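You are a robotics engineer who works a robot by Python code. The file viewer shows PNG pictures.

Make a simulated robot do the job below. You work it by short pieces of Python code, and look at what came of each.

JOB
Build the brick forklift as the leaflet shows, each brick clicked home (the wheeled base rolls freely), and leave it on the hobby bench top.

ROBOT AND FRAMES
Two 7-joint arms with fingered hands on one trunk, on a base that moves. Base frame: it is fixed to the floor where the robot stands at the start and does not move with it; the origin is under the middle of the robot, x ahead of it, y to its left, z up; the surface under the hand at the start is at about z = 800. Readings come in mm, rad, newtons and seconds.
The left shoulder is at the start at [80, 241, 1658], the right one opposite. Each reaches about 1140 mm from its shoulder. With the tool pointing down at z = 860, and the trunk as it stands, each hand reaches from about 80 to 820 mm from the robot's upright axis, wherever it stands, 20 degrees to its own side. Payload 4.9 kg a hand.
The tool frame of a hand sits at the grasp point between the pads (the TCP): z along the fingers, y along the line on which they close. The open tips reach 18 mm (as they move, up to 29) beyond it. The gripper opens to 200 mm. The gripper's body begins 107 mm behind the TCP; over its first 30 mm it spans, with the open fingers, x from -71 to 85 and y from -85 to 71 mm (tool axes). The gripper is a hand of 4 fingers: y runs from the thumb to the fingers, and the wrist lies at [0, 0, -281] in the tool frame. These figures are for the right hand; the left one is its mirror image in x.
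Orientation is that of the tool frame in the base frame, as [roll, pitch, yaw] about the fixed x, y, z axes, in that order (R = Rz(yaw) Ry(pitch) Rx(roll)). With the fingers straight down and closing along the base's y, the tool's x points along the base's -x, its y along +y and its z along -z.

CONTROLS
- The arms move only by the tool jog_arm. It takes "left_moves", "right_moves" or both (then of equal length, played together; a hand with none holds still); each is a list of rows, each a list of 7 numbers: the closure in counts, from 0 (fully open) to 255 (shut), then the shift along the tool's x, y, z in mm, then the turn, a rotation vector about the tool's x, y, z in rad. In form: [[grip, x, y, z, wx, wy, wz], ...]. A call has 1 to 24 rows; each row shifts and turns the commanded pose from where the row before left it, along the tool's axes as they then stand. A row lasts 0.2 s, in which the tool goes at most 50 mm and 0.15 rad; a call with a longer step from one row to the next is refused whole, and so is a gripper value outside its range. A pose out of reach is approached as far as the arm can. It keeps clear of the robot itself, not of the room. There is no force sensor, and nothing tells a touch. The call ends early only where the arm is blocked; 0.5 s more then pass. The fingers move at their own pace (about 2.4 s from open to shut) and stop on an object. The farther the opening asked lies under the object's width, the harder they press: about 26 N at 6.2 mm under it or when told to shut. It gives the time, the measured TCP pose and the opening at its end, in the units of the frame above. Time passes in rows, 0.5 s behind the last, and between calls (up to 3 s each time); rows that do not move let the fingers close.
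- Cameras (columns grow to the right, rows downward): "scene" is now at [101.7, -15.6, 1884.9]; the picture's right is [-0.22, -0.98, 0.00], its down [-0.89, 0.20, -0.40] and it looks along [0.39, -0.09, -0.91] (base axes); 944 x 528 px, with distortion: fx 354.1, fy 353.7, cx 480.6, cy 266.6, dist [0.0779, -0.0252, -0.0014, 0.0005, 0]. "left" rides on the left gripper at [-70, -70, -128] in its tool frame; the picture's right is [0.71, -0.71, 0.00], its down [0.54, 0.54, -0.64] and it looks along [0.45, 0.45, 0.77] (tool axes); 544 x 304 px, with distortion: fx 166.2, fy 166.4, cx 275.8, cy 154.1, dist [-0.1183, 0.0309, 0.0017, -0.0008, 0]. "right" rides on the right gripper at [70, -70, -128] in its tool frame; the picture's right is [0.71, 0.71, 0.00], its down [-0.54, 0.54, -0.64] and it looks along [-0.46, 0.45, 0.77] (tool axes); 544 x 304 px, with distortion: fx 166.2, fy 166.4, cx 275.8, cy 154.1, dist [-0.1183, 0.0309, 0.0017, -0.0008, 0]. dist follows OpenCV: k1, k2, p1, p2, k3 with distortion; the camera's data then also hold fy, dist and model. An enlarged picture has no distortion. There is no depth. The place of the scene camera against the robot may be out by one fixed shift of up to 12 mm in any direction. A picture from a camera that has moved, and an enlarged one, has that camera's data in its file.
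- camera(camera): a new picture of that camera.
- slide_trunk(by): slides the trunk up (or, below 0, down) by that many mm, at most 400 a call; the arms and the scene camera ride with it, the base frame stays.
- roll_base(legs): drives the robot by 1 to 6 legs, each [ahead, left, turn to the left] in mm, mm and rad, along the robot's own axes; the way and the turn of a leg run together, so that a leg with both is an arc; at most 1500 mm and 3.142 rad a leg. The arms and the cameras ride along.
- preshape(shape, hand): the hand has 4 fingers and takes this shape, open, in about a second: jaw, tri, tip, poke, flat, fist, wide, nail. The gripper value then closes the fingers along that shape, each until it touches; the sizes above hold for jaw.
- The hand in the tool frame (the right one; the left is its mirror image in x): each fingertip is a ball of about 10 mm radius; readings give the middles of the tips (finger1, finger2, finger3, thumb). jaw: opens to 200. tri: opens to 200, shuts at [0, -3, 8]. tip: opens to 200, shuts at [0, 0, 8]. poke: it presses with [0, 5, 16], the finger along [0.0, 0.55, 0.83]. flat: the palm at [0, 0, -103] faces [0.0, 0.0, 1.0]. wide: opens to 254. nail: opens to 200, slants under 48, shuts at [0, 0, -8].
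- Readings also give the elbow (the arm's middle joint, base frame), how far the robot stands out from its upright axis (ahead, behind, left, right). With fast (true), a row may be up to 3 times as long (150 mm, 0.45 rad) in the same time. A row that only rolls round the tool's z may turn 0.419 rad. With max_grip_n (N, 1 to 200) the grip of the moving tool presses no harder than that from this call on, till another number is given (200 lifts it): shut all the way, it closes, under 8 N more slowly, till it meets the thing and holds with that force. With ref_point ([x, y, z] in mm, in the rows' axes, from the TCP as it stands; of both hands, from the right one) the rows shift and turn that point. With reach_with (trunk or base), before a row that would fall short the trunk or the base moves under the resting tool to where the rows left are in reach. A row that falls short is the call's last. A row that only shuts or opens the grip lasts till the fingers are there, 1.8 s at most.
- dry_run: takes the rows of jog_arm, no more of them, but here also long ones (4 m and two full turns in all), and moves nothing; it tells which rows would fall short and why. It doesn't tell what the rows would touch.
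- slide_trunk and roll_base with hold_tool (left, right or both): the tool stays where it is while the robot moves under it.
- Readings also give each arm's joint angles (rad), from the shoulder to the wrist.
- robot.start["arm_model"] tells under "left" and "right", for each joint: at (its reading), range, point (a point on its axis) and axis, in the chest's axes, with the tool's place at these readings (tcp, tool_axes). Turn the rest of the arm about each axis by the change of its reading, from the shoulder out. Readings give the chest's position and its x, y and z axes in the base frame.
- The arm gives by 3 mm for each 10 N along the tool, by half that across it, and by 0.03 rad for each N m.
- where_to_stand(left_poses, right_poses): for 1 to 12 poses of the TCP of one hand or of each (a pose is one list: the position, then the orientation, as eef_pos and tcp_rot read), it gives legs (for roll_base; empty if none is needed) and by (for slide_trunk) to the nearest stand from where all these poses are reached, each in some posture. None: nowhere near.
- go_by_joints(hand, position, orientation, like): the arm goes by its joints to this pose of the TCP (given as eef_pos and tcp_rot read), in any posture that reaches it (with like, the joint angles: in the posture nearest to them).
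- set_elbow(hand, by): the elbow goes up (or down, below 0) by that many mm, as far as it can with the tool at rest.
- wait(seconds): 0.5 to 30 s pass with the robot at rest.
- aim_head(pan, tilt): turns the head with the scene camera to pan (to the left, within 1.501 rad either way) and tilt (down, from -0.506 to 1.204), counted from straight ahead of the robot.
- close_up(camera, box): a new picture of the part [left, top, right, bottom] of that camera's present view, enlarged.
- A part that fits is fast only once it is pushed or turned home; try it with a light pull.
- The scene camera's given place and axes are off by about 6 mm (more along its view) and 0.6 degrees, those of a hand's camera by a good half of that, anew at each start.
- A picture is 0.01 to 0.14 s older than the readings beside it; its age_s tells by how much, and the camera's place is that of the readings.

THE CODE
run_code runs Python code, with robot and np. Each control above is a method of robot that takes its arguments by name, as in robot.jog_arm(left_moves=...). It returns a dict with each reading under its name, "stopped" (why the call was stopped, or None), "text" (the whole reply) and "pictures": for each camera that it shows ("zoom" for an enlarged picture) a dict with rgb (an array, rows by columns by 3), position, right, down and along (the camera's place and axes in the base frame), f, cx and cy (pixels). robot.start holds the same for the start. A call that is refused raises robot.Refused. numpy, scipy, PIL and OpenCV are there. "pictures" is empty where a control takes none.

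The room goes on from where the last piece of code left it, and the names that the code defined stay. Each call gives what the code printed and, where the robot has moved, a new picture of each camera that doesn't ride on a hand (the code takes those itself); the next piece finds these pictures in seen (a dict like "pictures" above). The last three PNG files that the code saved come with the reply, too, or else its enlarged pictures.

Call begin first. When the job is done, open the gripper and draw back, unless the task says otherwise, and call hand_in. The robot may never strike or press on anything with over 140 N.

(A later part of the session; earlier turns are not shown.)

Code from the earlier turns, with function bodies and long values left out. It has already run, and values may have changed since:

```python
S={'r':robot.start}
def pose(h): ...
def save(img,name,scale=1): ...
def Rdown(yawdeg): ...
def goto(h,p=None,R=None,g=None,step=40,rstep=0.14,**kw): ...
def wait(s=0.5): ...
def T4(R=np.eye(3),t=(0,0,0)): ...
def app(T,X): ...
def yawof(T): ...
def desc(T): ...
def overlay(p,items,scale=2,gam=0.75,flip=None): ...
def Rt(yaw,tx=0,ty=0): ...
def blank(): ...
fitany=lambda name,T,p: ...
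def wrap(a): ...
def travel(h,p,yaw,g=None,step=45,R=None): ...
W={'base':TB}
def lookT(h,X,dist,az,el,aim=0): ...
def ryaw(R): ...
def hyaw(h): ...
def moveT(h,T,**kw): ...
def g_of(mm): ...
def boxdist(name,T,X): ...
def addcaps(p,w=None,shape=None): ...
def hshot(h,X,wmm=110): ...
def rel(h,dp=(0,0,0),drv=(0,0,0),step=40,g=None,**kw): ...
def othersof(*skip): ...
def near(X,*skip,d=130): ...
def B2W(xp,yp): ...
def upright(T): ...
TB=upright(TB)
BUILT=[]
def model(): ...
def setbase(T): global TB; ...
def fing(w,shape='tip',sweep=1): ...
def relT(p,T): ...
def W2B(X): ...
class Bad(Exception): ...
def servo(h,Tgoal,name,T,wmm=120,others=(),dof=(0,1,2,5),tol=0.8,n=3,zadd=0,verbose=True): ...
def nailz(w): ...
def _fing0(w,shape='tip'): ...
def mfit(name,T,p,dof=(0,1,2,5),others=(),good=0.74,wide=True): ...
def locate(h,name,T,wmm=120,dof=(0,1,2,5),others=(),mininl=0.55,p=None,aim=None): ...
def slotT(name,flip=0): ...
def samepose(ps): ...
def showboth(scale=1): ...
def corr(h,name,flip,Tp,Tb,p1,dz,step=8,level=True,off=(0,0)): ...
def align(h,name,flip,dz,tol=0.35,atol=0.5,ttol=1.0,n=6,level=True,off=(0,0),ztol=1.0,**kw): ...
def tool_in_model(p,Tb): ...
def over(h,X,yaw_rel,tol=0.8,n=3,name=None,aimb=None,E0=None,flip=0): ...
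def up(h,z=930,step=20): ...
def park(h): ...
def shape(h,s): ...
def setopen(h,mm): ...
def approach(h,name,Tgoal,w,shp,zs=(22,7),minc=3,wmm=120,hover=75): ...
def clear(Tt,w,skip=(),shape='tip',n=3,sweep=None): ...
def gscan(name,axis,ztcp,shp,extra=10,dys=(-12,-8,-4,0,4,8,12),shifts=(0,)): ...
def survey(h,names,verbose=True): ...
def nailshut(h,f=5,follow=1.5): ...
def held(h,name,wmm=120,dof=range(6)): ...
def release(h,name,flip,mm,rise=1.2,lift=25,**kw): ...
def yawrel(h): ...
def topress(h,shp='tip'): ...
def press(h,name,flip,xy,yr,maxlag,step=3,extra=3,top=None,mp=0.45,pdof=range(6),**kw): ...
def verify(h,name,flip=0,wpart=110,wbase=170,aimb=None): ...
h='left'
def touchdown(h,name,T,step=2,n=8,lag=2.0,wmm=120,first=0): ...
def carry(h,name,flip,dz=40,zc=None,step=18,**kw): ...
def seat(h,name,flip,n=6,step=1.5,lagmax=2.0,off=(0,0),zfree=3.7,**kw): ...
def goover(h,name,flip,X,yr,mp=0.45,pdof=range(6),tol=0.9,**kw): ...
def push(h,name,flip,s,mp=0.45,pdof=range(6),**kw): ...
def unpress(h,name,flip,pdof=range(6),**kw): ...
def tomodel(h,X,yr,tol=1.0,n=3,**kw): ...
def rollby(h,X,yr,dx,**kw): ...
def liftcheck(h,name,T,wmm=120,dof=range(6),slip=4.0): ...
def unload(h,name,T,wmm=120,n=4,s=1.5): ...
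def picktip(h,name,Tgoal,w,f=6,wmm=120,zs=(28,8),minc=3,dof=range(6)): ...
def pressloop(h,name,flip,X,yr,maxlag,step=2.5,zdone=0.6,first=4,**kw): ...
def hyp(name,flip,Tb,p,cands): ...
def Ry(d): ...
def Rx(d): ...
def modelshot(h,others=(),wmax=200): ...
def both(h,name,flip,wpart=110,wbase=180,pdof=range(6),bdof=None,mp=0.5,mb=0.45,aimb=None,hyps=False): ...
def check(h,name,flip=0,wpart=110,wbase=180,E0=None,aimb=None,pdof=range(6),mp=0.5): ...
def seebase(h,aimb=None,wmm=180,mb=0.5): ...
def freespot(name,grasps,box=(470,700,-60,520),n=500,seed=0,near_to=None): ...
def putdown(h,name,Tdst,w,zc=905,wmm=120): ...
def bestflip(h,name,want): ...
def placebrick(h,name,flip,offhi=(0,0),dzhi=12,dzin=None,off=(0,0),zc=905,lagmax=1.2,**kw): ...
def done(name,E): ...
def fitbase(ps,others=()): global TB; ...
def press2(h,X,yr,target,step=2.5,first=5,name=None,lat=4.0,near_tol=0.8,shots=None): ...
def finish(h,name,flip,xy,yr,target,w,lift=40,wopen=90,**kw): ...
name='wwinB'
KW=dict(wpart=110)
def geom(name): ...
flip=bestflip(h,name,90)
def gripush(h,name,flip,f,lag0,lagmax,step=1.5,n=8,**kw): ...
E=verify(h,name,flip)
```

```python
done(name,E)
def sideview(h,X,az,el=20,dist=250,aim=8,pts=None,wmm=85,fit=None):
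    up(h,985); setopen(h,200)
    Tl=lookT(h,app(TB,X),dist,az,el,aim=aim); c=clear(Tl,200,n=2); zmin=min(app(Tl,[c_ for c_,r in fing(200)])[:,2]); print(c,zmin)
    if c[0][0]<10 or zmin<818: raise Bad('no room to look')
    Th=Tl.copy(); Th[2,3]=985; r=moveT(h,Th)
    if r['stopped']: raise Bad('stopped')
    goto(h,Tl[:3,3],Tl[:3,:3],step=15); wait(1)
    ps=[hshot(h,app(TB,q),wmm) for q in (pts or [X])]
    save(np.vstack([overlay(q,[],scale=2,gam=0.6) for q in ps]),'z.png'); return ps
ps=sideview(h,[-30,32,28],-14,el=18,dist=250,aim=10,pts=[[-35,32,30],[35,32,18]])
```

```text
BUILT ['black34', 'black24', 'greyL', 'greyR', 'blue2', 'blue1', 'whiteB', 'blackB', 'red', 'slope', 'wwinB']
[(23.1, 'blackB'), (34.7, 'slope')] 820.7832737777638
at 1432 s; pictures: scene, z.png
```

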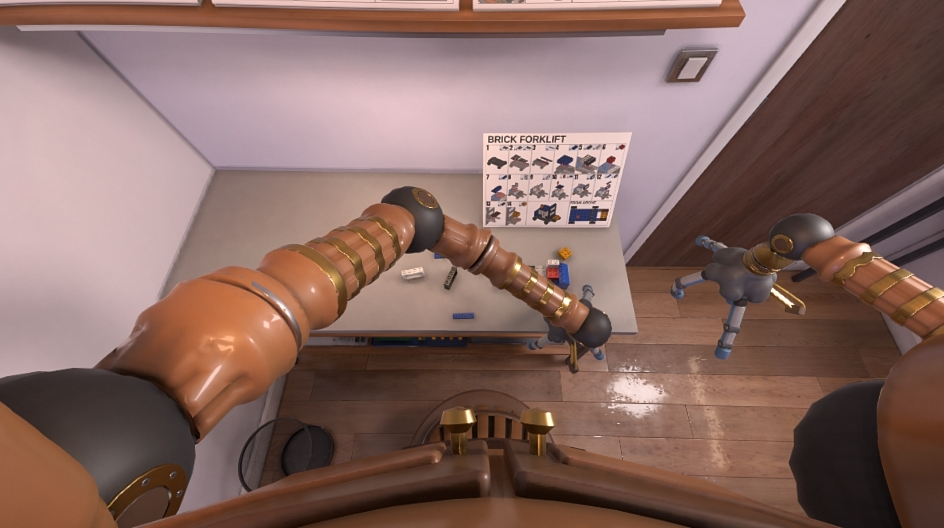

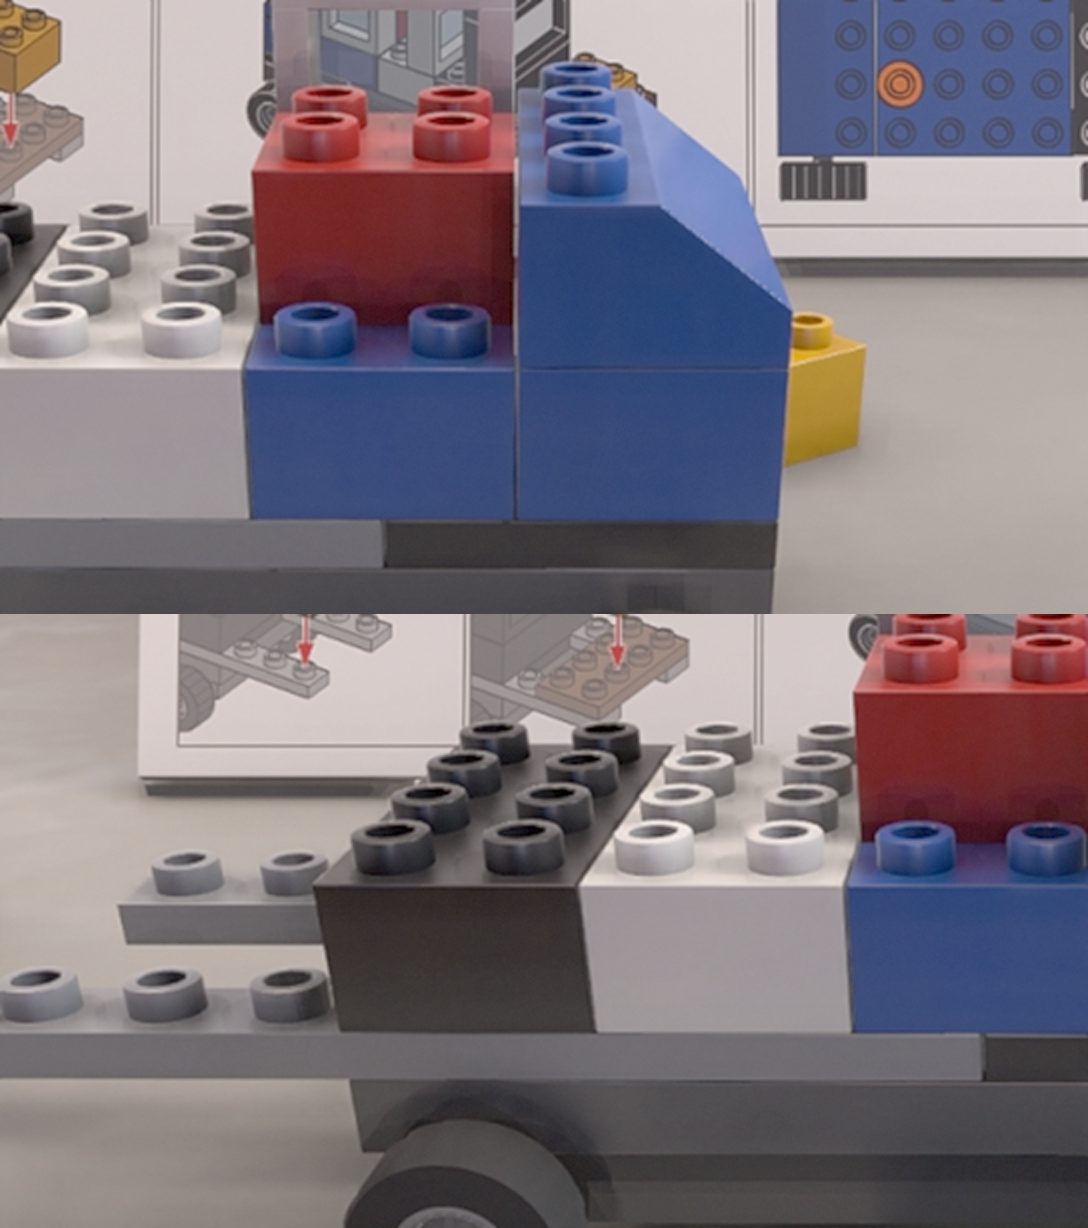

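```python
up('left',985)
import inspect
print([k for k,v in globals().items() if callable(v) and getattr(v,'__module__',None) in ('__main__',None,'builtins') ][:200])
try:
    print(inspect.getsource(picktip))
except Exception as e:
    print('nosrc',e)
print(pose('left'))
print(BUILT)
print({k:desc(v) for k,v in W.items()})
```

```text
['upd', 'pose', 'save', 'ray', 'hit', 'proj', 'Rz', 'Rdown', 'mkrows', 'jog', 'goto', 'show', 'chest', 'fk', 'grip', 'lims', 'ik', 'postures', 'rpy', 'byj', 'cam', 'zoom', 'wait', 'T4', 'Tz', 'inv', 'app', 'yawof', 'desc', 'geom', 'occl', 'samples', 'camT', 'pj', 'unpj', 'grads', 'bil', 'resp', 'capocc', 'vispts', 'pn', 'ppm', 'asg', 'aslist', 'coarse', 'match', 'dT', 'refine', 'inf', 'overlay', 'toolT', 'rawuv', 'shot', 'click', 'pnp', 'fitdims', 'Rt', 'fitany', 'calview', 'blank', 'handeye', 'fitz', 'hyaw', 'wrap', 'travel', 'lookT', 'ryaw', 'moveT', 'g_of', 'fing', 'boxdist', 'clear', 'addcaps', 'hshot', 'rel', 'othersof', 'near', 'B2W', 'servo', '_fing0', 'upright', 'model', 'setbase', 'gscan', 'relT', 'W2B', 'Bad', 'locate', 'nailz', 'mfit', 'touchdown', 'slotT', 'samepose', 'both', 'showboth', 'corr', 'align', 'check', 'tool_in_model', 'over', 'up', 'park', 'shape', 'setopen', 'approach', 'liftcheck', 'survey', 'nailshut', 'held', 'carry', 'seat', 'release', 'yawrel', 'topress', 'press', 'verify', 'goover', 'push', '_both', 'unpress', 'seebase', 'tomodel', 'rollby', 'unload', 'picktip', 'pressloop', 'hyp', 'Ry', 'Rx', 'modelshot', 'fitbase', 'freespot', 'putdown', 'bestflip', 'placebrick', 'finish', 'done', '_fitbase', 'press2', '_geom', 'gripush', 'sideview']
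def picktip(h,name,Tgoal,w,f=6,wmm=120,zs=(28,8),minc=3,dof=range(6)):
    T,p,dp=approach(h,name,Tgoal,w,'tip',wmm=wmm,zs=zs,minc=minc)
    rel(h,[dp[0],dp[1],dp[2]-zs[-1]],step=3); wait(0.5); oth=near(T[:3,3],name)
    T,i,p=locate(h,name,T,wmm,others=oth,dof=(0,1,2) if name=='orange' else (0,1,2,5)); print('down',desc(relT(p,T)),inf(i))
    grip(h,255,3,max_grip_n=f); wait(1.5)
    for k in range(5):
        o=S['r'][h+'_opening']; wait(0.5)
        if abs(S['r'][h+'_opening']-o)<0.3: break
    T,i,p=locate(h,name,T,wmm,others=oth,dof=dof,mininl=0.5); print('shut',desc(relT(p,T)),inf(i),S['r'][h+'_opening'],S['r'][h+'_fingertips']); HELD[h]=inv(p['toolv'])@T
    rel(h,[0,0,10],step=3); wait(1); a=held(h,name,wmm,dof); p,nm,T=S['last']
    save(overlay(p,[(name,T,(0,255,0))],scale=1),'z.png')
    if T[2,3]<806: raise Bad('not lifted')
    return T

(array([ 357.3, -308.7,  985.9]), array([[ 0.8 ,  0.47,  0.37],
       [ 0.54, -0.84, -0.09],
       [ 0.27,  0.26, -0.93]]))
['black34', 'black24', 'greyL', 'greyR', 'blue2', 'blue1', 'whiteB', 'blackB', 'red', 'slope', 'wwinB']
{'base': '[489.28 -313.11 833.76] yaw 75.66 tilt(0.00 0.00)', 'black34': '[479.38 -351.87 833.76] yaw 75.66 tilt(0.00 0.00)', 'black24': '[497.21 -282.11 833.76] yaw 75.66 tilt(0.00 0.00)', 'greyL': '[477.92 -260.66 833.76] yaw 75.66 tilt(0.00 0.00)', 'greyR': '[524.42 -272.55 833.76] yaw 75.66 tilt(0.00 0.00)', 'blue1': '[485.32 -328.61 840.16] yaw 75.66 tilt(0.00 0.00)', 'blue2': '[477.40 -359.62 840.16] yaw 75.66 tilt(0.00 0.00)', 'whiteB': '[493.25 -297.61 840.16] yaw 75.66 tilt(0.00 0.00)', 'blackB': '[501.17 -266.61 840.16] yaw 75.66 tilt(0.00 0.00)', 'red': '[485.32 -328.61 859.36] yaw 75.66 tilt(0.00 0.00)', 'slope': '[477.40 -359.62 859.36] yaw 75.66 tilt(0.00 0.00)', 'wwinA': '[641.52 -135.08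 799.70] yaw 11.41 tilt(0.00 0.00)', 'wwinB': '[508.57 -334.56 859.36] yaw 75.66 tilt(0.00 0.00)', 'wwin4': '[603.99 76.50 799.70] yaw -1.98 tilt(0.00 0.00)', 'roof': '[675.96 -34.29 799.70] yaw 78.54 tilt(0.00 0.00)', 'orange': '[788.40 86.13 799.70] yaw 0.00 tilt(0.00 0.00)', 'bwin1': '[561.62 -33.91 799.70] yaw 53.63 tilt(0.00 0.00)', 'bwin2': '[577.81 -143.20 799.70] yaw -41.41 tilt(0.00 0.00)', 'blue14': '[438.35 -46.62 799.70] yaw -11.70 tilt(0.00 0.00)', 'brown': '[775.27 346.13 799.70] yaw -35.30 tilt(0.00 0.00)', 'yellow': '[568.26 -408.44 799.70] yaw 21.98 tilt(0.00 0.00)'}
at 1434 s; pictures: scene
```

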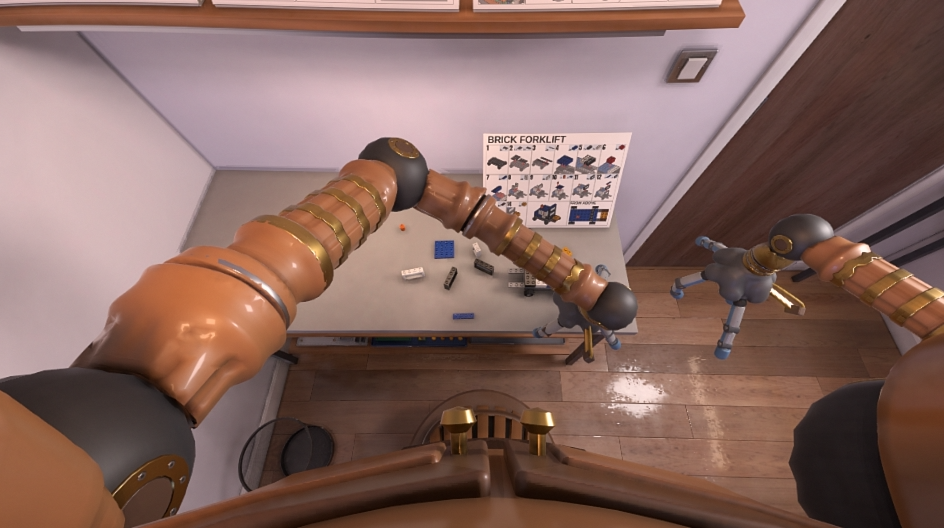

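```python
h='left'
for k in ['wwinA','wwin4','roof','orange','bwin1','bwin2','blue14','brown','yellow']:
    g=geom(k); print(k,g['a'],g['b'],g['h'],W2B(W[k][:3,3]))
gscan('wwinA','x',43,'tip',extra=10,dys=(-12,-8,-4,0,4,8,12,16))
gscan('wwinA','y',43,'tip',extra=10,dys=(-12,-8,-4,0,4,8,12,16))
gscan('bwin2','x',43,'tip',extra=10,dys=(-12,-8,-4,0,4,8,12,16))
gscan('bwin2','y',43,'tip',extra=10,dys=(-12,-8,-4,0,4,8,12,16))
gscan('wwin4','y',43,'tip',extra=10,dys=(-12,-8,-4,0,4,8,12,16))
gscan('wwin4','x',43,'tip',extra=10,dys=(-12,-8,-4,0,4,8,12,16))
travel(h,[520,200,1000],hyaw(h)); wait(1)
r=robot.close_up(camera='scene',box=[478,125,640,235]); save(r['pictures']['zoom']['rgb'],'z.png')
```

```text
wwinA 15.75 7.75 38.400000000000006 [655.12  24.56 799.7 ]
wwin4 7.75 31.75 38.400000000000006 [567.4  220.72 799.7 ]
roof 31.75 31.75 6.4 [664.09 130.69 799.7 ]
orange 7.75 7.75 19.200000000000003 [743.96 274.79 799.7 ]
bwin1 7.75 31.75 38.400000000000006 [553.07 103.33 799.7 ]
bwin2 7.75 31.75 38.400000000000006 [595.29   1.23 799.7 ]
blue14 7.75 31.75 6.4 [436.57  61.1  799.7 ]
brown 15.75 31.75 6.4 [668.16 523.84 799.7 ]
yellow 15.75 15.75 19.200000000000003 [ 650.36 -258.41  799.7 ]
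wwinA x shift 0 -12:-6 bwin2 | -8:-4 bwin2 | -4:-3 bwin2 | 0:-1 bwin2 | 4:1 bwin2 | 8:3 bwin2 | 12:2 leaflet | 16:-5 leaflet
wwinA y shift 0 -12:27 bwin2 | -8:26 bwin2 | -4:24 bwin2 | 0:23 bwin2 | 4:17 greyL | 8:10 greyL | 12:5 greyL | 16:4 greyR
bwin2 x shift 0 -12:-5 greyL | -8:-8 greyL | -4:-13 blackB | 0:-13 blackB | 4:-13 blackB | 8:-13 blackB | 12:-13 blackB | 16:-13 blackB
bwin2 y shift 0 -12:6 wwinA | -8:9 wwinA | -4:11 greyR | 0:9 greyR | 4:7 greyR | 8:6 greyR | 12:5 greyR | 16:4 greyR
wwin4 y shift 0 -12:36 bwin1 | -8:38 bwin1 | -4:38 orange | 0:35 orange | 4:34 orange | 8:35 orange | 12:37 orange | 16:41 orange
wwin4 x shift 0 -12:-8 bwin1 | -8:-10 bwin1 | -4:-6 bwin1 | 0:-0 bwin1 | 4:7 bwin1 | 8:15 bwin1 | 12:24 bwin1 | 16:22 roof
at 1438 s; pictures: scene, z.png
```

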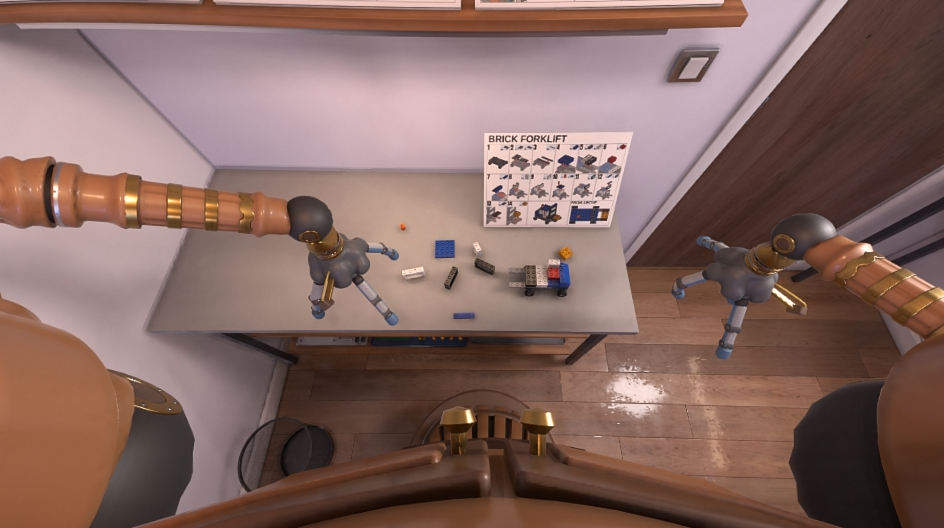

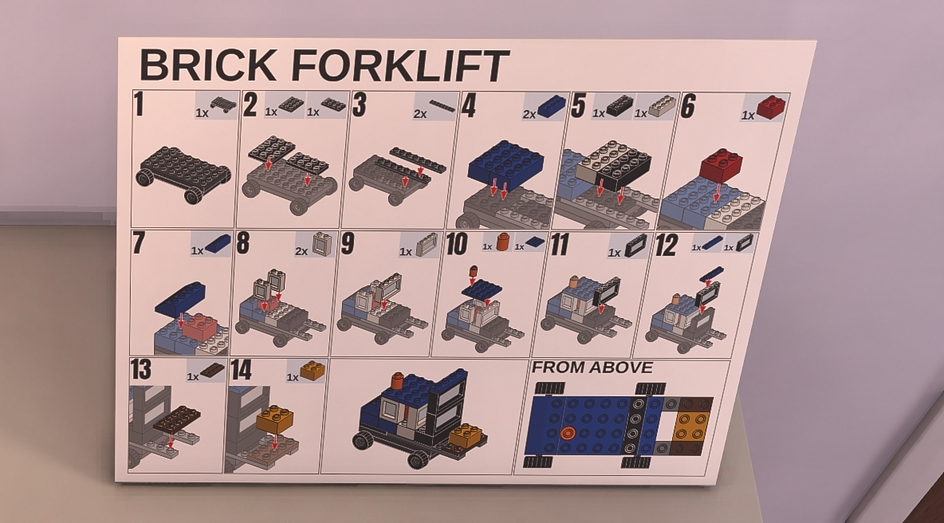

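```python
h='left'; name='wwinA'
print(S['r']['left_elbow'],hyaw(h))
GX=T4(Rdown(90),[0,0,43])
for dy in (-8,172):
    Tw=W[name]@T4(Rdown(dy),[0,0,43]); print(dy,ryaw(Tw[:3,:3]))
Tdst=freespot(name,[(GX,42,'tip'),(T4(Rdown(0),[0,0,43]),28,'tip')],box=(470,680,100,480),near_to=W[name][:3,3])
T=picktip(h,name,T4(Rdown(176),[0,0,43]),27,f=4,zs=(28,10))
```

```text
[454.4, 525.1, 1535.2] -148.54463402559443
-8 3.410371614199171
172 -176.58962838580084
spot (25.0, np.float64(56.18063713705442)) [707.50 89.59 799.70] yaw -41.09 tilt(0.00 -0.00) [664.64 258.53 799.7 ]
clear [(24.4, 'bwin2'), (34.1, 'greyL'), (40.9, 'leaflet')]
q [0.33, 1.292, -2.082, 1.41, 1.346, -1.04, 0.017]
seen [642.93 -135.15 799.70] yaw 11.57 tilt(0.00 0.00) n327 inl 0.79 rms 0.11
 servo [642.95 -134.10 799.62] yaw 11.94 tilt(0.00 0.00) n228 inl 0.81 rms 0.11 err [ 0.93  2.18 -0.21] [ 0.12 -0.08  0.36]
 servo [642.41 -135.21 799.00] yaw 11.91 tilt(0.00 0.00) n239 inl 0.82 rms 0.12 err [ 0.51  0.15 -0.56] [0.16 0.05 0.25]
 servo [641.67 -133.56 799.53] yaw 11.62 tilt(0.00 0.00) n261 inl 0.90 rms 0.10 err [-0.5  -0.49  0.53] [-0.03 -0.06 -0.45]
down [-0.56 -0.03 -42.66] yaw -176.49 tilt(0.10 0.07) n276 inl 0.91 rms 0.09
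shut [-0.47 -0.84 -42.41] yaw -177.85 tilt(0.29 0.53) n228 inl 0.86 rms 0.09 8.5 [[-126.7, -0.6, 0.5], [-0.2, 15.6, 9.4], [126.7, 0.4, 0.1], [-0.7, -15.3, 7.8]]
held [-0.43 0.21 -42.56] yaw -177.22 tilt(-0.04 -2.06) n224 inl 0.92 rms 0.09 z 810.4 8.5
at 1455 s; pictures: scene, z.png
```

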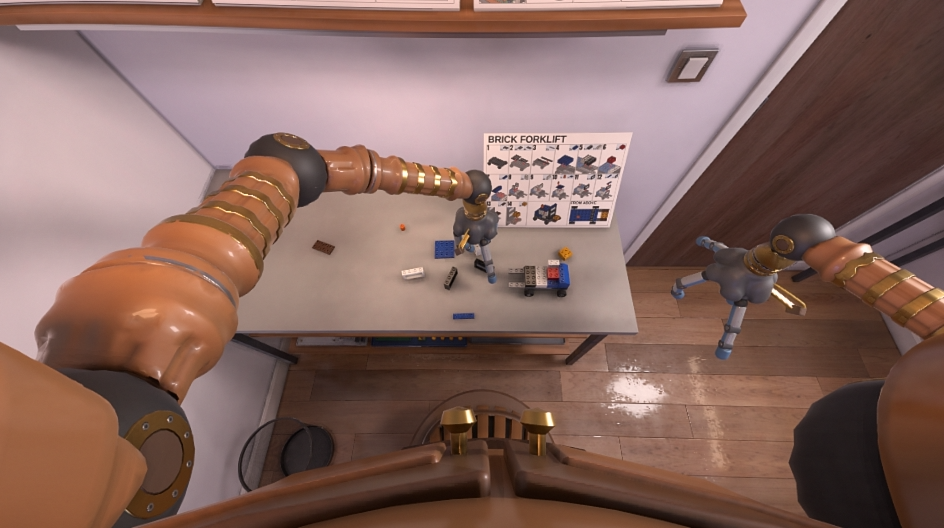

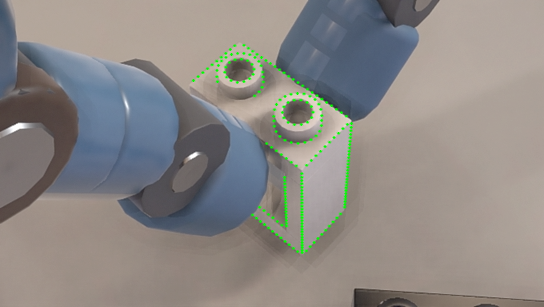

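```python
T=putdown(h,name,Tdst,30)
gscan('wwinA','x',43,'tip',extra=10,dys=(-4,0,4))
print(ryaw((W[name]@T4(Rdown(-90)))[:3,:3]))
T=picktip(h,name,T4(Rdown(-90),[0,0,43]),42,f=6,zs=(28,10))
```

```text
held [-0.40 -0.55 -42.79] yaw -178.14 tilt(0.10 0.59) n228 inl 0.86 rms 0.09 z 864.2 7.9
held [-0.45 -0.55 -42.85] yaw -178.18 tilt(0.10 0.64) n228 inl 0.88 rms 0.08 z 819.3 7.9
held [-0.48 -0.57 -42.84] yaw -178.11 tilt(0.16 0.66) n228 inl 0.89 rms 0.08 z 803.2 7.9
put [706.08 90.64 799.71] yaw -44.77 tilt(0.00 0.00) n254 inl 0.86 rms 0.09
wwinA x shift 0 -4:28 bwin1 | 0:26 bwin1 | 4:25 bwin1
-134.7686153351241
clear [(26.0, 'bwin1'), (34.7, 'wwin4'), (38.8, 'roof')]
q [0.808, 1.22, -2.014, 1.518, 1.208, -1.134, 0.339]
seen [706.30 89.28 799.71] yaw -45.04 tilt(0.00 0.00) n327 inl 0.91 rms 0.09
 servo [706.37 87.66 799.87] yaw -45.12 tilt(0.00 0.00) n299 inl 0.95 rms 0.09 err [-0.31 -0.12  1.37] [ 0.17  0.22 -0.03]
 servo [706.86 88.94 798.54] yaw -45.07 tilt(0.00 0.00) n301 inl 0.92 rms 0.08 err [-0.23 -0.09 -0.24] [-0.11 -0.31 -0.11]
 servo [706.51 89.64 799.60] yaw -45.25 tilt(0.00 0.00) n295 inl 0.93 rms 0.09 err [ 0.12  0.12 -0.35] [-0.15  0.13 -0.1 ]
down [-0.04 0.05 -42.18] yaw 89.98 tilt(-0.17 0.04) n304 inl 0.90 rms 0.08
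shut [-0.12 -0.59 -41.58] yaw 89.77 tilt(-0.13 0.07) n277 inl 0.91 rms 0.09 27.5 [[-116.0, -0.2, 5.9], [-0.2, 23.2, 8.0], [126.2, -0.1, 1.9], [0.0, -23.5, 8.3]]
held [-0.16 -0.49 -41.84] yaw 89.70 tilt(-0.34 0.17) n277 inl 0.87 rms 0.09 z 811.8 27.5
at 1486 s; pictures: scene, z.png
```

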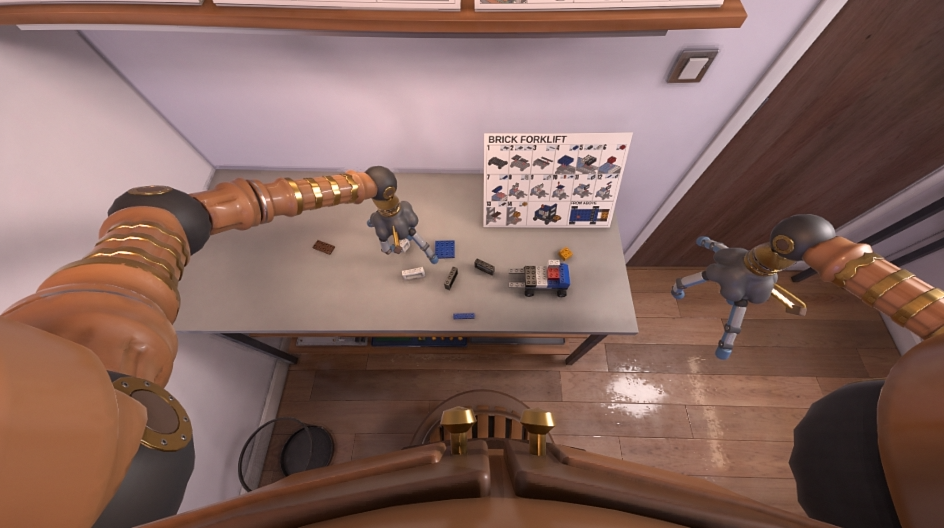

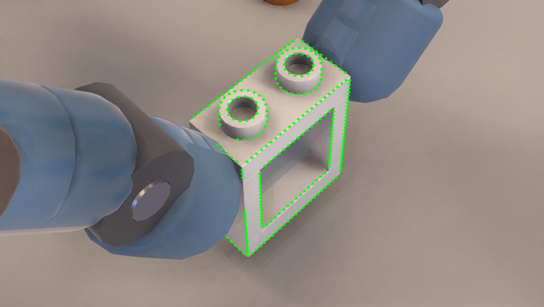

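```python
flip=bestflip(h,name,90); print(flip)
KW=dict(wpart=130)
up(h,950,step=10)
E=placebrick(h,name,flip,zc=950,offhi=(2.5,2.5),dzin=30,dzhi=12,off=(0,0),**KW)
```

```text
180
clear at slot [(1.7, 'slope'), (9.4, 'red'), (20.8, 'whiteB'), (20.9, 'blue2')] yaw 165.96425339658174
q [-0.054, 1.164, -1.901, 1.388, 1.192, -1.192, 0.007]
  slot [-0.43 1.45 50.90] yaw 0.11 tilt(-0.11 -0.14) | p 278 0.84 | b 2820 0.75 [489.2 -313.0 833.5] 75.8 | hz -41.65 o 27.5
  slot [-0.22 1.30 51.02] yaw 0.11 tilt(-0.10 -0.14) | p 278 0.86 | b 2827 0.75 [489.3 -312.9 833.5] 75.8 | hz -41.64 o 27.5
  slot [2.15 2.81 30.16] yaw 0.00 tilt(-0.15 -0.24) | p 278 0.86 | b 2704 0.77 [488.7 -313.0 832.3] 75.8 | hz -41.49 o 27.5
  slot [2.35 2.23 11.23] yaw 0.01 tilt(-0.08 -0.11) | p 278 0.86 | b 2498 0.78 [488.6 -312.3 832.3] 75.8 | hz -41.45 o 27.5
  slot [2.29 2.19 11.31] yaw 0.02 tilt(-0.07 -0.11) | p 278 0.86 | b 2500 0.78 [488.7 -312.3 832.3] 75.8 | hz -41.44 o 27.5
  slot [0.84 -0.45 6.94] yaw -0.04 tilt(-0.04 -0.31) | p 278 0.90 | b 2497 0.77 [489.7 -313.1 832.2] 75.7 | hz -41.47 o 27.5
  slot [-0.28 0.02 5.90] yaw -0.01 tilt(-0.10 0.27) | p 278 0.87 | b 2477 0.78 [489.7 -311.7 831.8] 75.7 | hz -41.49 o 27.5
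  slot [0.70 -0.24 4.51] yaw -0.10 tilt(0.09 0.27) | p 277 0.87 | b 2446 0.76 [488.3 -314.1 833.5] 75.8 | hz -41.47 o 27.5
      lag 0.1
  slot [0.53 -0.45 3.22] yaw -0.07 tilt(0.56 -0.02) | p 277 0.90 | b 2457 0.77 [489.0 -314.1 832.0] 75.8 | hz -41.37 o 27.5
      lag 0.2
  slot [0.51 -0.43 3.20] yaw -0.04 tilt(0.56 -0.08) | p 279 0.88 | b 2405 0.78 [488.2 -313.8 832.3] 75.7 | hz -41.11 o 27.5
      lag 1.4
at 1505 s; pictures: scene, z.png
```

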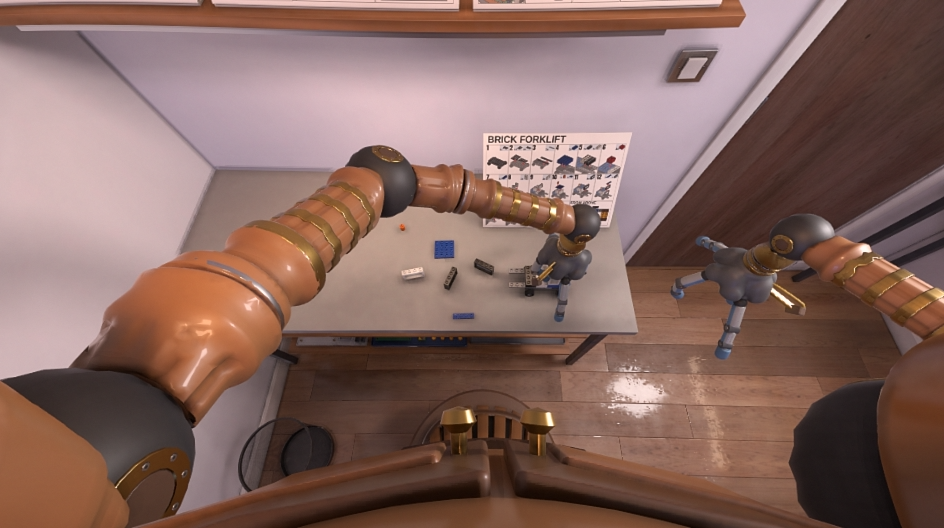

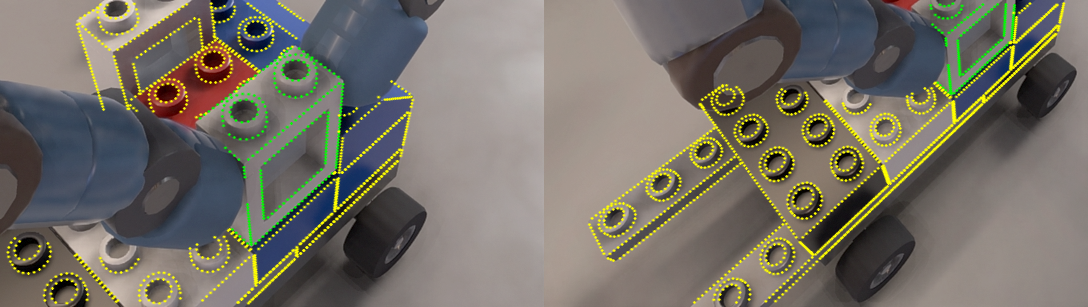

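```python
E=gripush(h,name,flip,14,1.4,5.0,n=5,**KW)
```

```text
slot [0.47 -0.46 3.08] yaw -0.06 tilt(0.52 -0.30) | p 281 0.88 | b 2439 0.78 [488.2 -313.9 832.3] 75.7 | hz -40.92 o 27.4
[[-115.5, 0.4, 6.1], [0.2, 21.9, 7.8], [123.5, -0.2, 3.2], [0.0, -23.4, 7.9]]
  slot [-0.38 -0.22 1.77] yaw -0.09 tilt(0.23 -1.06) | p 281 0.85 | b 2412 0.78 [488.2 -314.0 832.3] 75.7 | hz -40.52 o 27.5
      lag 1.2
  slot [-0.37 -0.22 1.01] yaw -0.40 tilt(0.32 -0.47) | p 281 0.88 | b 2405 0.77 [488.7 -314.1 831.6] 75.7 | hz -40.56 o 27.5
      lag 2.0
  slot [-0.39 -0.22 0.72] yaw -0.22 tilt(0.49 0.04) | p 280 0.87 | b 2380 0.77 [487.4 -314.8 832.8] 75.7 | hz -40.42 o 27.8
      lag 3.0
  slot [-0.38 -0.20 0.62] yaw -0.11 tilt(0.48 0.17) | p 280 0.88 | b 2406 0.77 [487.4 -314.9 832.9] 75.7 | hz -40.32 o 27.9
      lag 4.4
  slot [-0.47 -0.26 -0.13] yaw -0.01 tilt(2.58 -0.60) | p 275 0.84 | b 2438 0.76 [489.0 -314.5 831.8] 75.9 | hz -39.94 o 28.6
      lag 4.7
at 1512 s; pictures: scene, z.png
```

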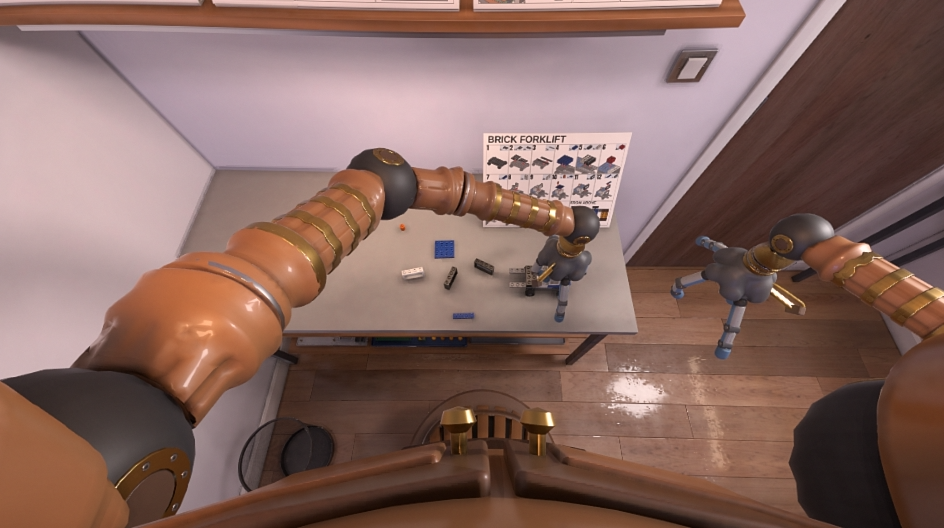

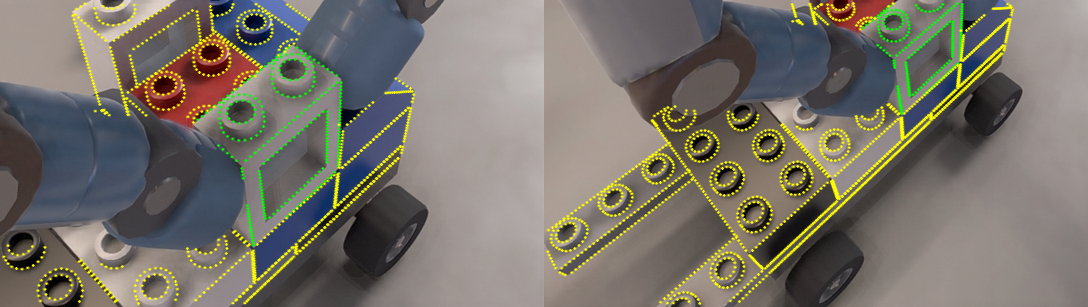

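```python
E=release(h,name,flip,42,rise=4.0,lift=40,**KW)[0]
if np.abs(E[:2,3]).max()>1.2 or abs(yawof(E))>2.5 or E[2,3]>2: showboth(); raise Bad('look')
topress(h)
press2(h,[-16,24,25.6+38.4+4+22+2],90,6.5,step=1.5,first=5,name=name)
setopen(h,90); E=verify(h,name,flip,**KW)
```

```text
slot [-0.05 -0.03 1.05] yaw 0.06 tilt(4.18 -0.02) | p 327 0.92 | b 2800 0.74 [485.5 -324.8 832.4] 75.7 | hz -78.43 o 41.0
  press from [-16.09  23.94  91.44] (-16.4 23.8 z87.89 lag1.4 0.77) (-19.2 23.7 z86.83 lag1.9 0.77) (-18.7 23.6 z86.44 lag3.0 0.78) (-18.7 23.8 z86.40 lag4.5 0.77) (-18.7 23.6 z86.42 lag6.0 0.78)
  slot [-0.15 -0.18 -0.61] yaw -0.11 tilt(0.16 -0.05) | p 327 0.95 | b 2935 0.75 [487.2 -320.8 833.2] 75.7 | hz -80.09 o 90.5
VERIFY wwinA [-0.14 -0.12 -0.57] yaw -0.03 tilt(-0.07 -0.09) corner heights [-0.6  -0.58 -0.56 -0.54] n654 inl 0.91 rms 0.09 n2941 inl 0.75 rms 0.13
at 1536 s; pictures: scene, z.png
```

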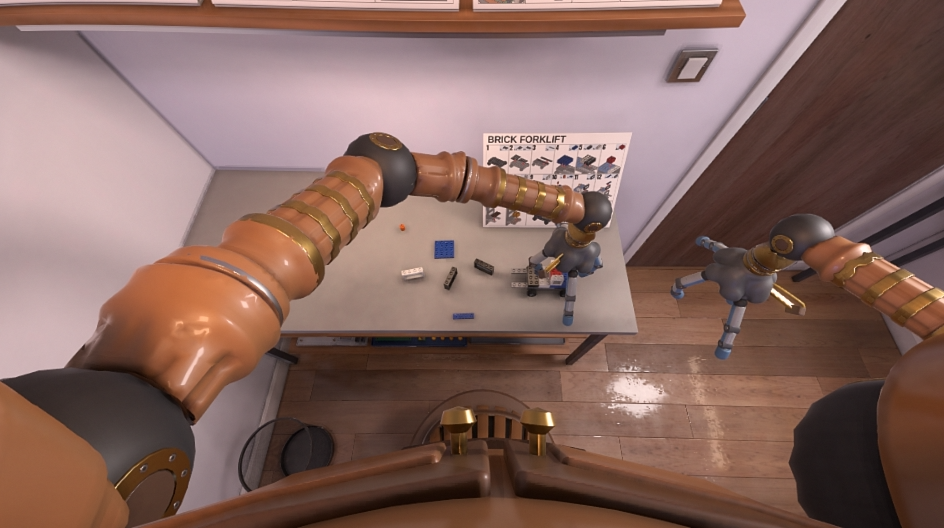

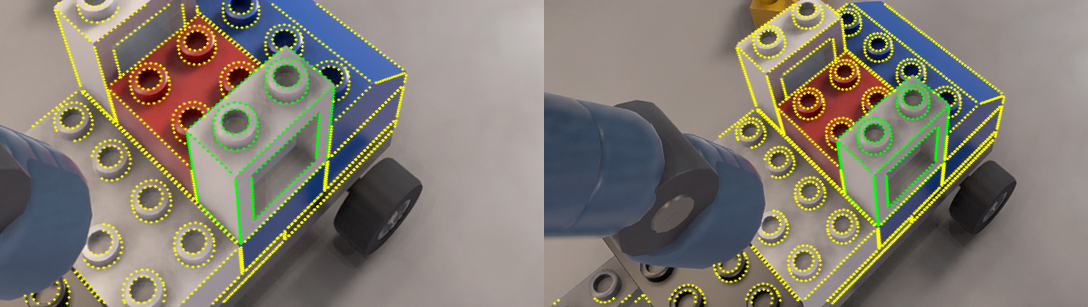

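```python
done(name,E); name='wwin4'
up(h,985)
for dy in (0,180):
    Tw=W[name]@T4(Rdown(dy),[0,0,43]); print(dy,ryaw(Tw[:3,:3]))
KW=dict(wpart=140)
T=picktip(h,name,T4(Rdown(180),[0,0,43]),76,f=6,zs=(28,10),wmm=140)
```

```text
BUILT ['black34', 'black24', 'greyL', 'greyR', 'blue2', 'blue1', 'whiteB', 'blackB', 'red', 'slope', 'wwinB', 'wwinA']
0 -1.9838889314098085
180 178.0161110685902
clear [(35.3, 'orange'), (41.1, 'bwin1'), (49.6, 'roof')]
q [0.805, 1.328, -2.211, 1.789, 1.143, -1.028, -0.178]
seen [604.09 76.83 799.70] yaw -1.92 tilt(0.00 0.00) n529 inl 0.81 rms 0.10
 servo [604.68 76.26 800.54] yaw -1.90 tilt(0.00 0.00) n508 inl 0.82 rms 0.11 err [0.39 1.71 0.86] [ 0.2  -0.08  0.06]
 servo [603.49 76.79 800.30] yaw -1.88 tilt(0.00 0.00) n517 inl 0.84 rms 0.11 err [-0.13  0.06  0.05] [ 0.17 -0.08  0.06]
 servo [605.00 76.63 799.89] yaw -1.84 tilt(0.00 0.00) n515 inl 0.86 rms 0.12 err [-0.63  0.45  0.25] [-0.26  0.29  0.03]
down [1.22 0.08 -43.03] yaw -179.93 tilt(-0.15 -0.24) n519 inl 0.86 rms 0.11
shut [1.02 -1.02 -42.80] yaw -179.93 tilt(0.01 -0.64) n486 inl 0.86 rms 0.11 60.5 [[-115.9, 0.3, 5.6], [0.0, 38.5, 7.8], [116.0, 0.2, 6.6], [0.4, -40.4, 8.2]]
held [1.09 -1.09 -42.74] yaw -179.87 tilt(-0.06 -0.56) n486 inl 0.85 rms 0.11 z 811.1 60.5
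at 1554 s; pictures: scene, z.png
```

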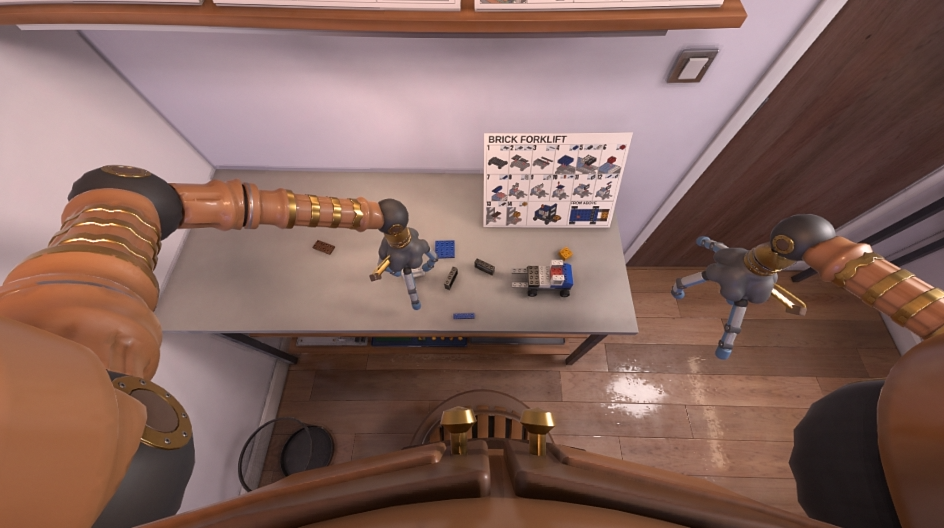

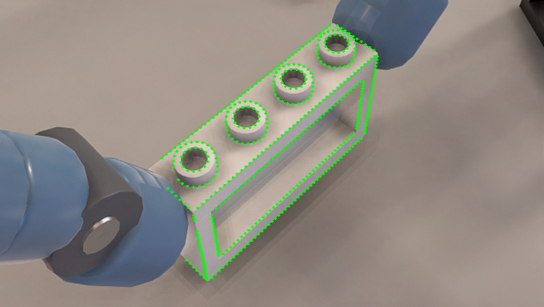

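```python
flip=bestflip(h,name,0); print(flip)
up(h,965,step=10)
E=placebrick(h,name,flip,zc=965,offhi=(0,0),dzin=30,dzhi=12,off=(0,0),**KW)
```

```text
180
clear at slot [(12.3, 'wwinB'), (13.5, 'wwinA'), (23.7, 'whiteB'), (26.0, 'red')] yaw 75.53009846512462
q [-0.047, 1.332, -2.082, 1.431, 1.353, -1.037, -1.546]
  slot [-1.24 1.34 63.61] yaw -0.12 tilt(0.23 0.74) | p 486 0.81 | b 2491 0.71 [487.7 -321.9 832.0] 75.8 | hz -43.06 o 59.2
  slot [-0.81 1.32 63.60] yaw -0.12 tilt(0.20 0.74) | p 486 0.84 | b 2486 0.73 [487.7 -321.8 832.0] 75.8 | hz -43.11 o 59.2
  slot [-0.31 1.13 30.37] yaw -0.15 tilt(0.01 -0.08) | p 486 0.80 | b 2824 0.66 [487.5 -321.0 832.3] 75.7 | hz -43.14 o 59.2
  slot [0.65 0.00 29.78] yaw -0.21 tilt(-0.16 -0.09) | p 486 0.83 | b 2903 0.69 [487.5 -320.3 831.8] 75.9 | hz -43.14 o 59.2
  slot [0.37 -0.09 11.93] yaw -0.14 tilt(-0.05 0.02) | p 486 0.83 | b 3309 0.66 [487.4 -321.7 831.4] 75.8 | hz -43.16 o 59.2
  slot [0.35 -0.09 11.92] yaw -0.16 tilt(-0.05 0.02) | p 486 0.82 | b 3236 0.68 [487.4 -321.8 831.4] 75.8 | hz -43.18 o 59.2
  slot [0.13 -0.11 5.67] yaw 0.31 tilt(-0.09 -0.15) | p 486 0.82 | b 3357 0.66 [487.1 -320.7 831.4] 75.7 | hz -43.21 o 59.2
  slot [0.00 0.77 4.59] yaw 0.29 tilt(-0.05 -0.20) | p 486 0.82 | b 3375 0.65 [486.7 -318.8 834.4] 75.7 | hz -43.19 o 59.2
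      lag 0.4
  slot [-0.75 0.05 3.70] yaw 0.29 tilt(-0.46 -0.27) | p 487 0.80 | b 3306 0.69 [486.5 -320.6 833.8] 75.8 | hz -43.11 o 59.2
      lag 0.9
  slot [0.84 -0.74 3.87] yaw 0.40 tilt(-1.37 0.34) | p 496 0.77 | b 3403 0.66 [488.1 -319.0 832.4] 75.7 | hz -41.56 o 60.7
      lag 1.0
  slot [0.88 -0.76 3.81] yaw 0.42 tilt(-2.23 0.13) | p 496 0.76 | b 3435 0.66 [486.0 -319.5 832.7] 75.9 | hz -40.97 o 60.7
      lag 1.9
Traceback (most recent call last):
  File "code128", line 3, in <module>
    E=placebrick(h,name,flip,zc=965,offhi=(0,0),dzin=30,dzhi=12,off=(0,0),**KW)
  File "code89", line 15, in placebrick
    if E[2,3]>3.75 or np.abs(E[:2,3]).max()>0.8: raise Bad('not seated')
                                                 ^^^^^^^^^^^^^^^^^^^^^^^
Bad: not seated
at 1573 s; pictures: scene, z.png
```

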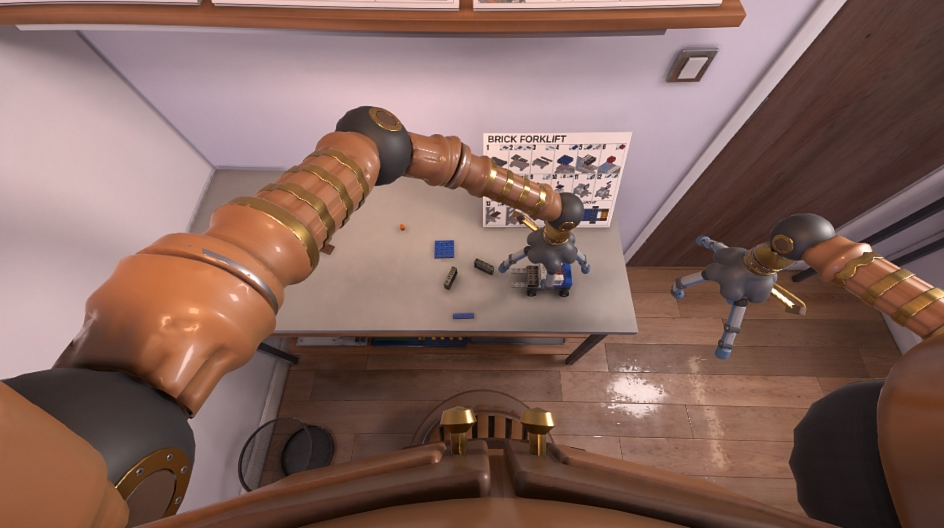

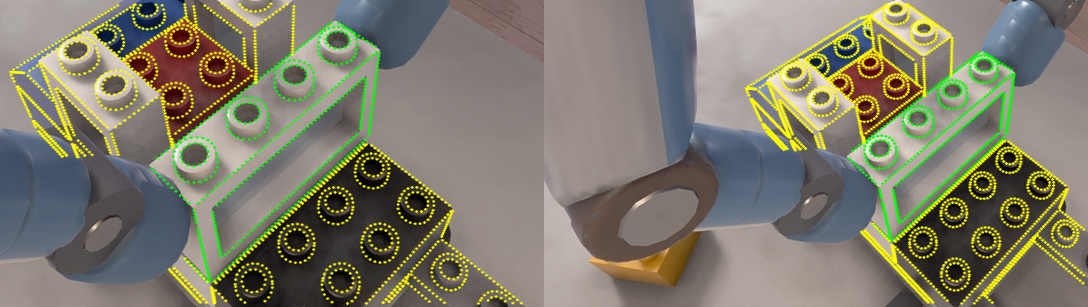

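```python
rel(h,[0,0,4],step=2)
S['E']=align(h,name,flip,5.5,n=5,tol=0.45,off=(0,0),**KW)
E,Tp,Tb,p1=seat(h,name,flip,n=4,lagmax=1.2,off=(0,0),**KW); showboth()
```

```text
slot [-0.61 0.35 4.66] yaw 0.37 tilt(-0.40 -0.87) | p 490 0.81 | b 3389 0.65 [487.5 -320.5 832.5] 75.6 | hz -42.64 o 60.7
  slot [-1.15 0.57 5.69] yaw 0.79 tilt(0.39 0.13) | p 489 0.82 | b 3373 0.64 [488.7 -320.8 832.3] 75.4 | hz -42.70 o 60.9
  slot [1.04 -0.59 5.35] yaw -0.56 tilt(-0.51 0.55) | p 486 0.80 | b 3333 0.64 [486.9 -320.8 831.8] 75.5 | hz -43.11 o 59.7
  slot [-0.12 0.55 5.49] yaw -0.17 tilt(0.26 0.03) | p 485 0.81 | b 3342 0.64 [487.7 -320.1 833.2] 75.5 | hz -43.02 o 59.7
  slot [-0.22 -0.46 4.46] yaw -0.23 tilt(0.11 0.07) | p 485 0.81 | b 3395 0.66 [488.3 -319.3 831.6] 75.5 | hz -43.09 o 59.7
  slot [-0.26 -0.08 5.68] yaw 0.35 tilt(0.12 0.12) | p 486 0.81 | b 3266 0.69 [487.5 -320.1 832.2] 75.4 | hz -43.00 o 59.7
  slot [0.04 -0.34 4.08] yaw 0.35 tilt(0.16 -0.04) | p 484 0.82 | b 3358 0.65 [487.7 -320.4 833.0] 75.4 | hz -43.11 o 59.6
      lag 0.0
  slot [0.75 -0.70 4.04] yaw 0.48 tilt(0.01 0.72) | p 489 0.78 | b 3420 0.65 [487.1 -320.4 832.6] 75.3 | hz -41.89 o 59.6
      lag 0.3
  slot [0.92 -0.79 3.87] yaw 0.51 tilt(-0.33 0.87) | p 489 0.77 | b 3405 0.65 [487.1 -320.5 832.7] 75.4 | hz -41.48 o 59.7
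      lag 1.2
  slot [-0.30 0.36 2.77] yaw -0.11 tilt(0.17 0.16) | p 486 0.80 | b 3398 0.67 [487.2 -320.3 832.6] 75.4 | hz -41.94 o 60.0
      lag 2.0
at 1583 s; pictures: scene, z.png
```

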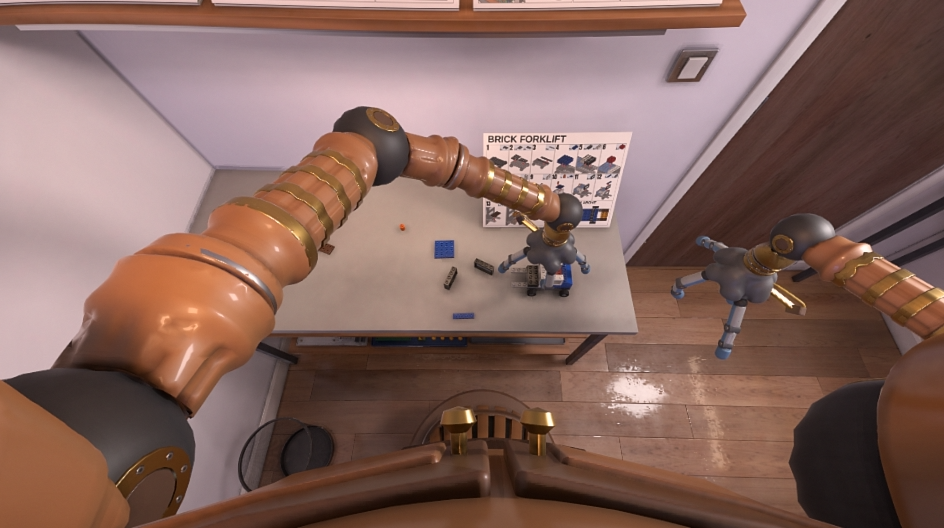

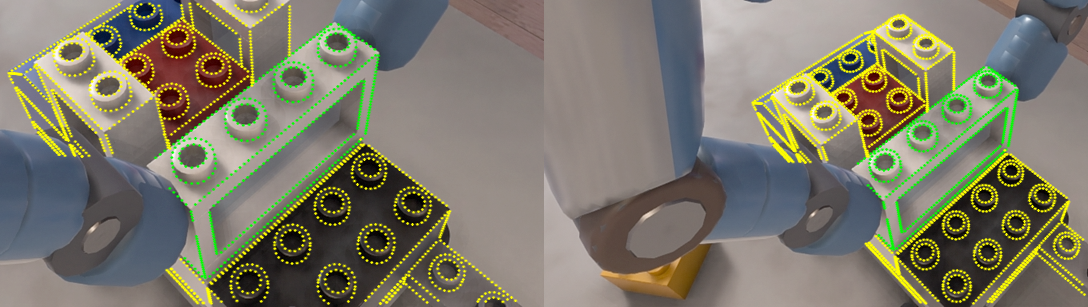

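```python
E=gripush(h,name,flip,16,2.0,4.5,n=4,**KW)
```

```text
slot [-0.28 0.33 2.82] yaw -0.01 tilt(0.04 0.20) | p 487 0.80 | b 3422 0.67 [487.2 -320.3 832.5] 75.4 | hz -41.54 o 60.4
[[-116.3, 0.4, 6.0], [0.4, 37.6, 8.8], [115.6, 0.0, 6.1], [-0.5, -38.8, 7.1]]
  slot [1.15 -0.88 3.68] yaw 0.66 tilt(-2.04 0.94) | p 493 0.77 | b 3382 0.65 [488.0 -320.8 832.9] 75.5 | hz -39.99 o 60.5
      lag 2.8
  slot [1.42 -0.96 3.58] yaw 0.73 tilt(-5.69 1.01) | p 493 0.77 | b 3360 0.65 [488.4 -319.5 832.9] 75.5 | hz -39.49 o 60.3
      lag 3.7
  slot [1.31 -0.69 1.83] yaw 0.45 tilt(-10.31 0.69) | p 486 0.82 | b 3298 0.66 [489.1 -317.2 832.6] 75.4 | hz -38.43 o 60.1
      lag 2.5
at 1589 s; pictures: scene, z.png
```

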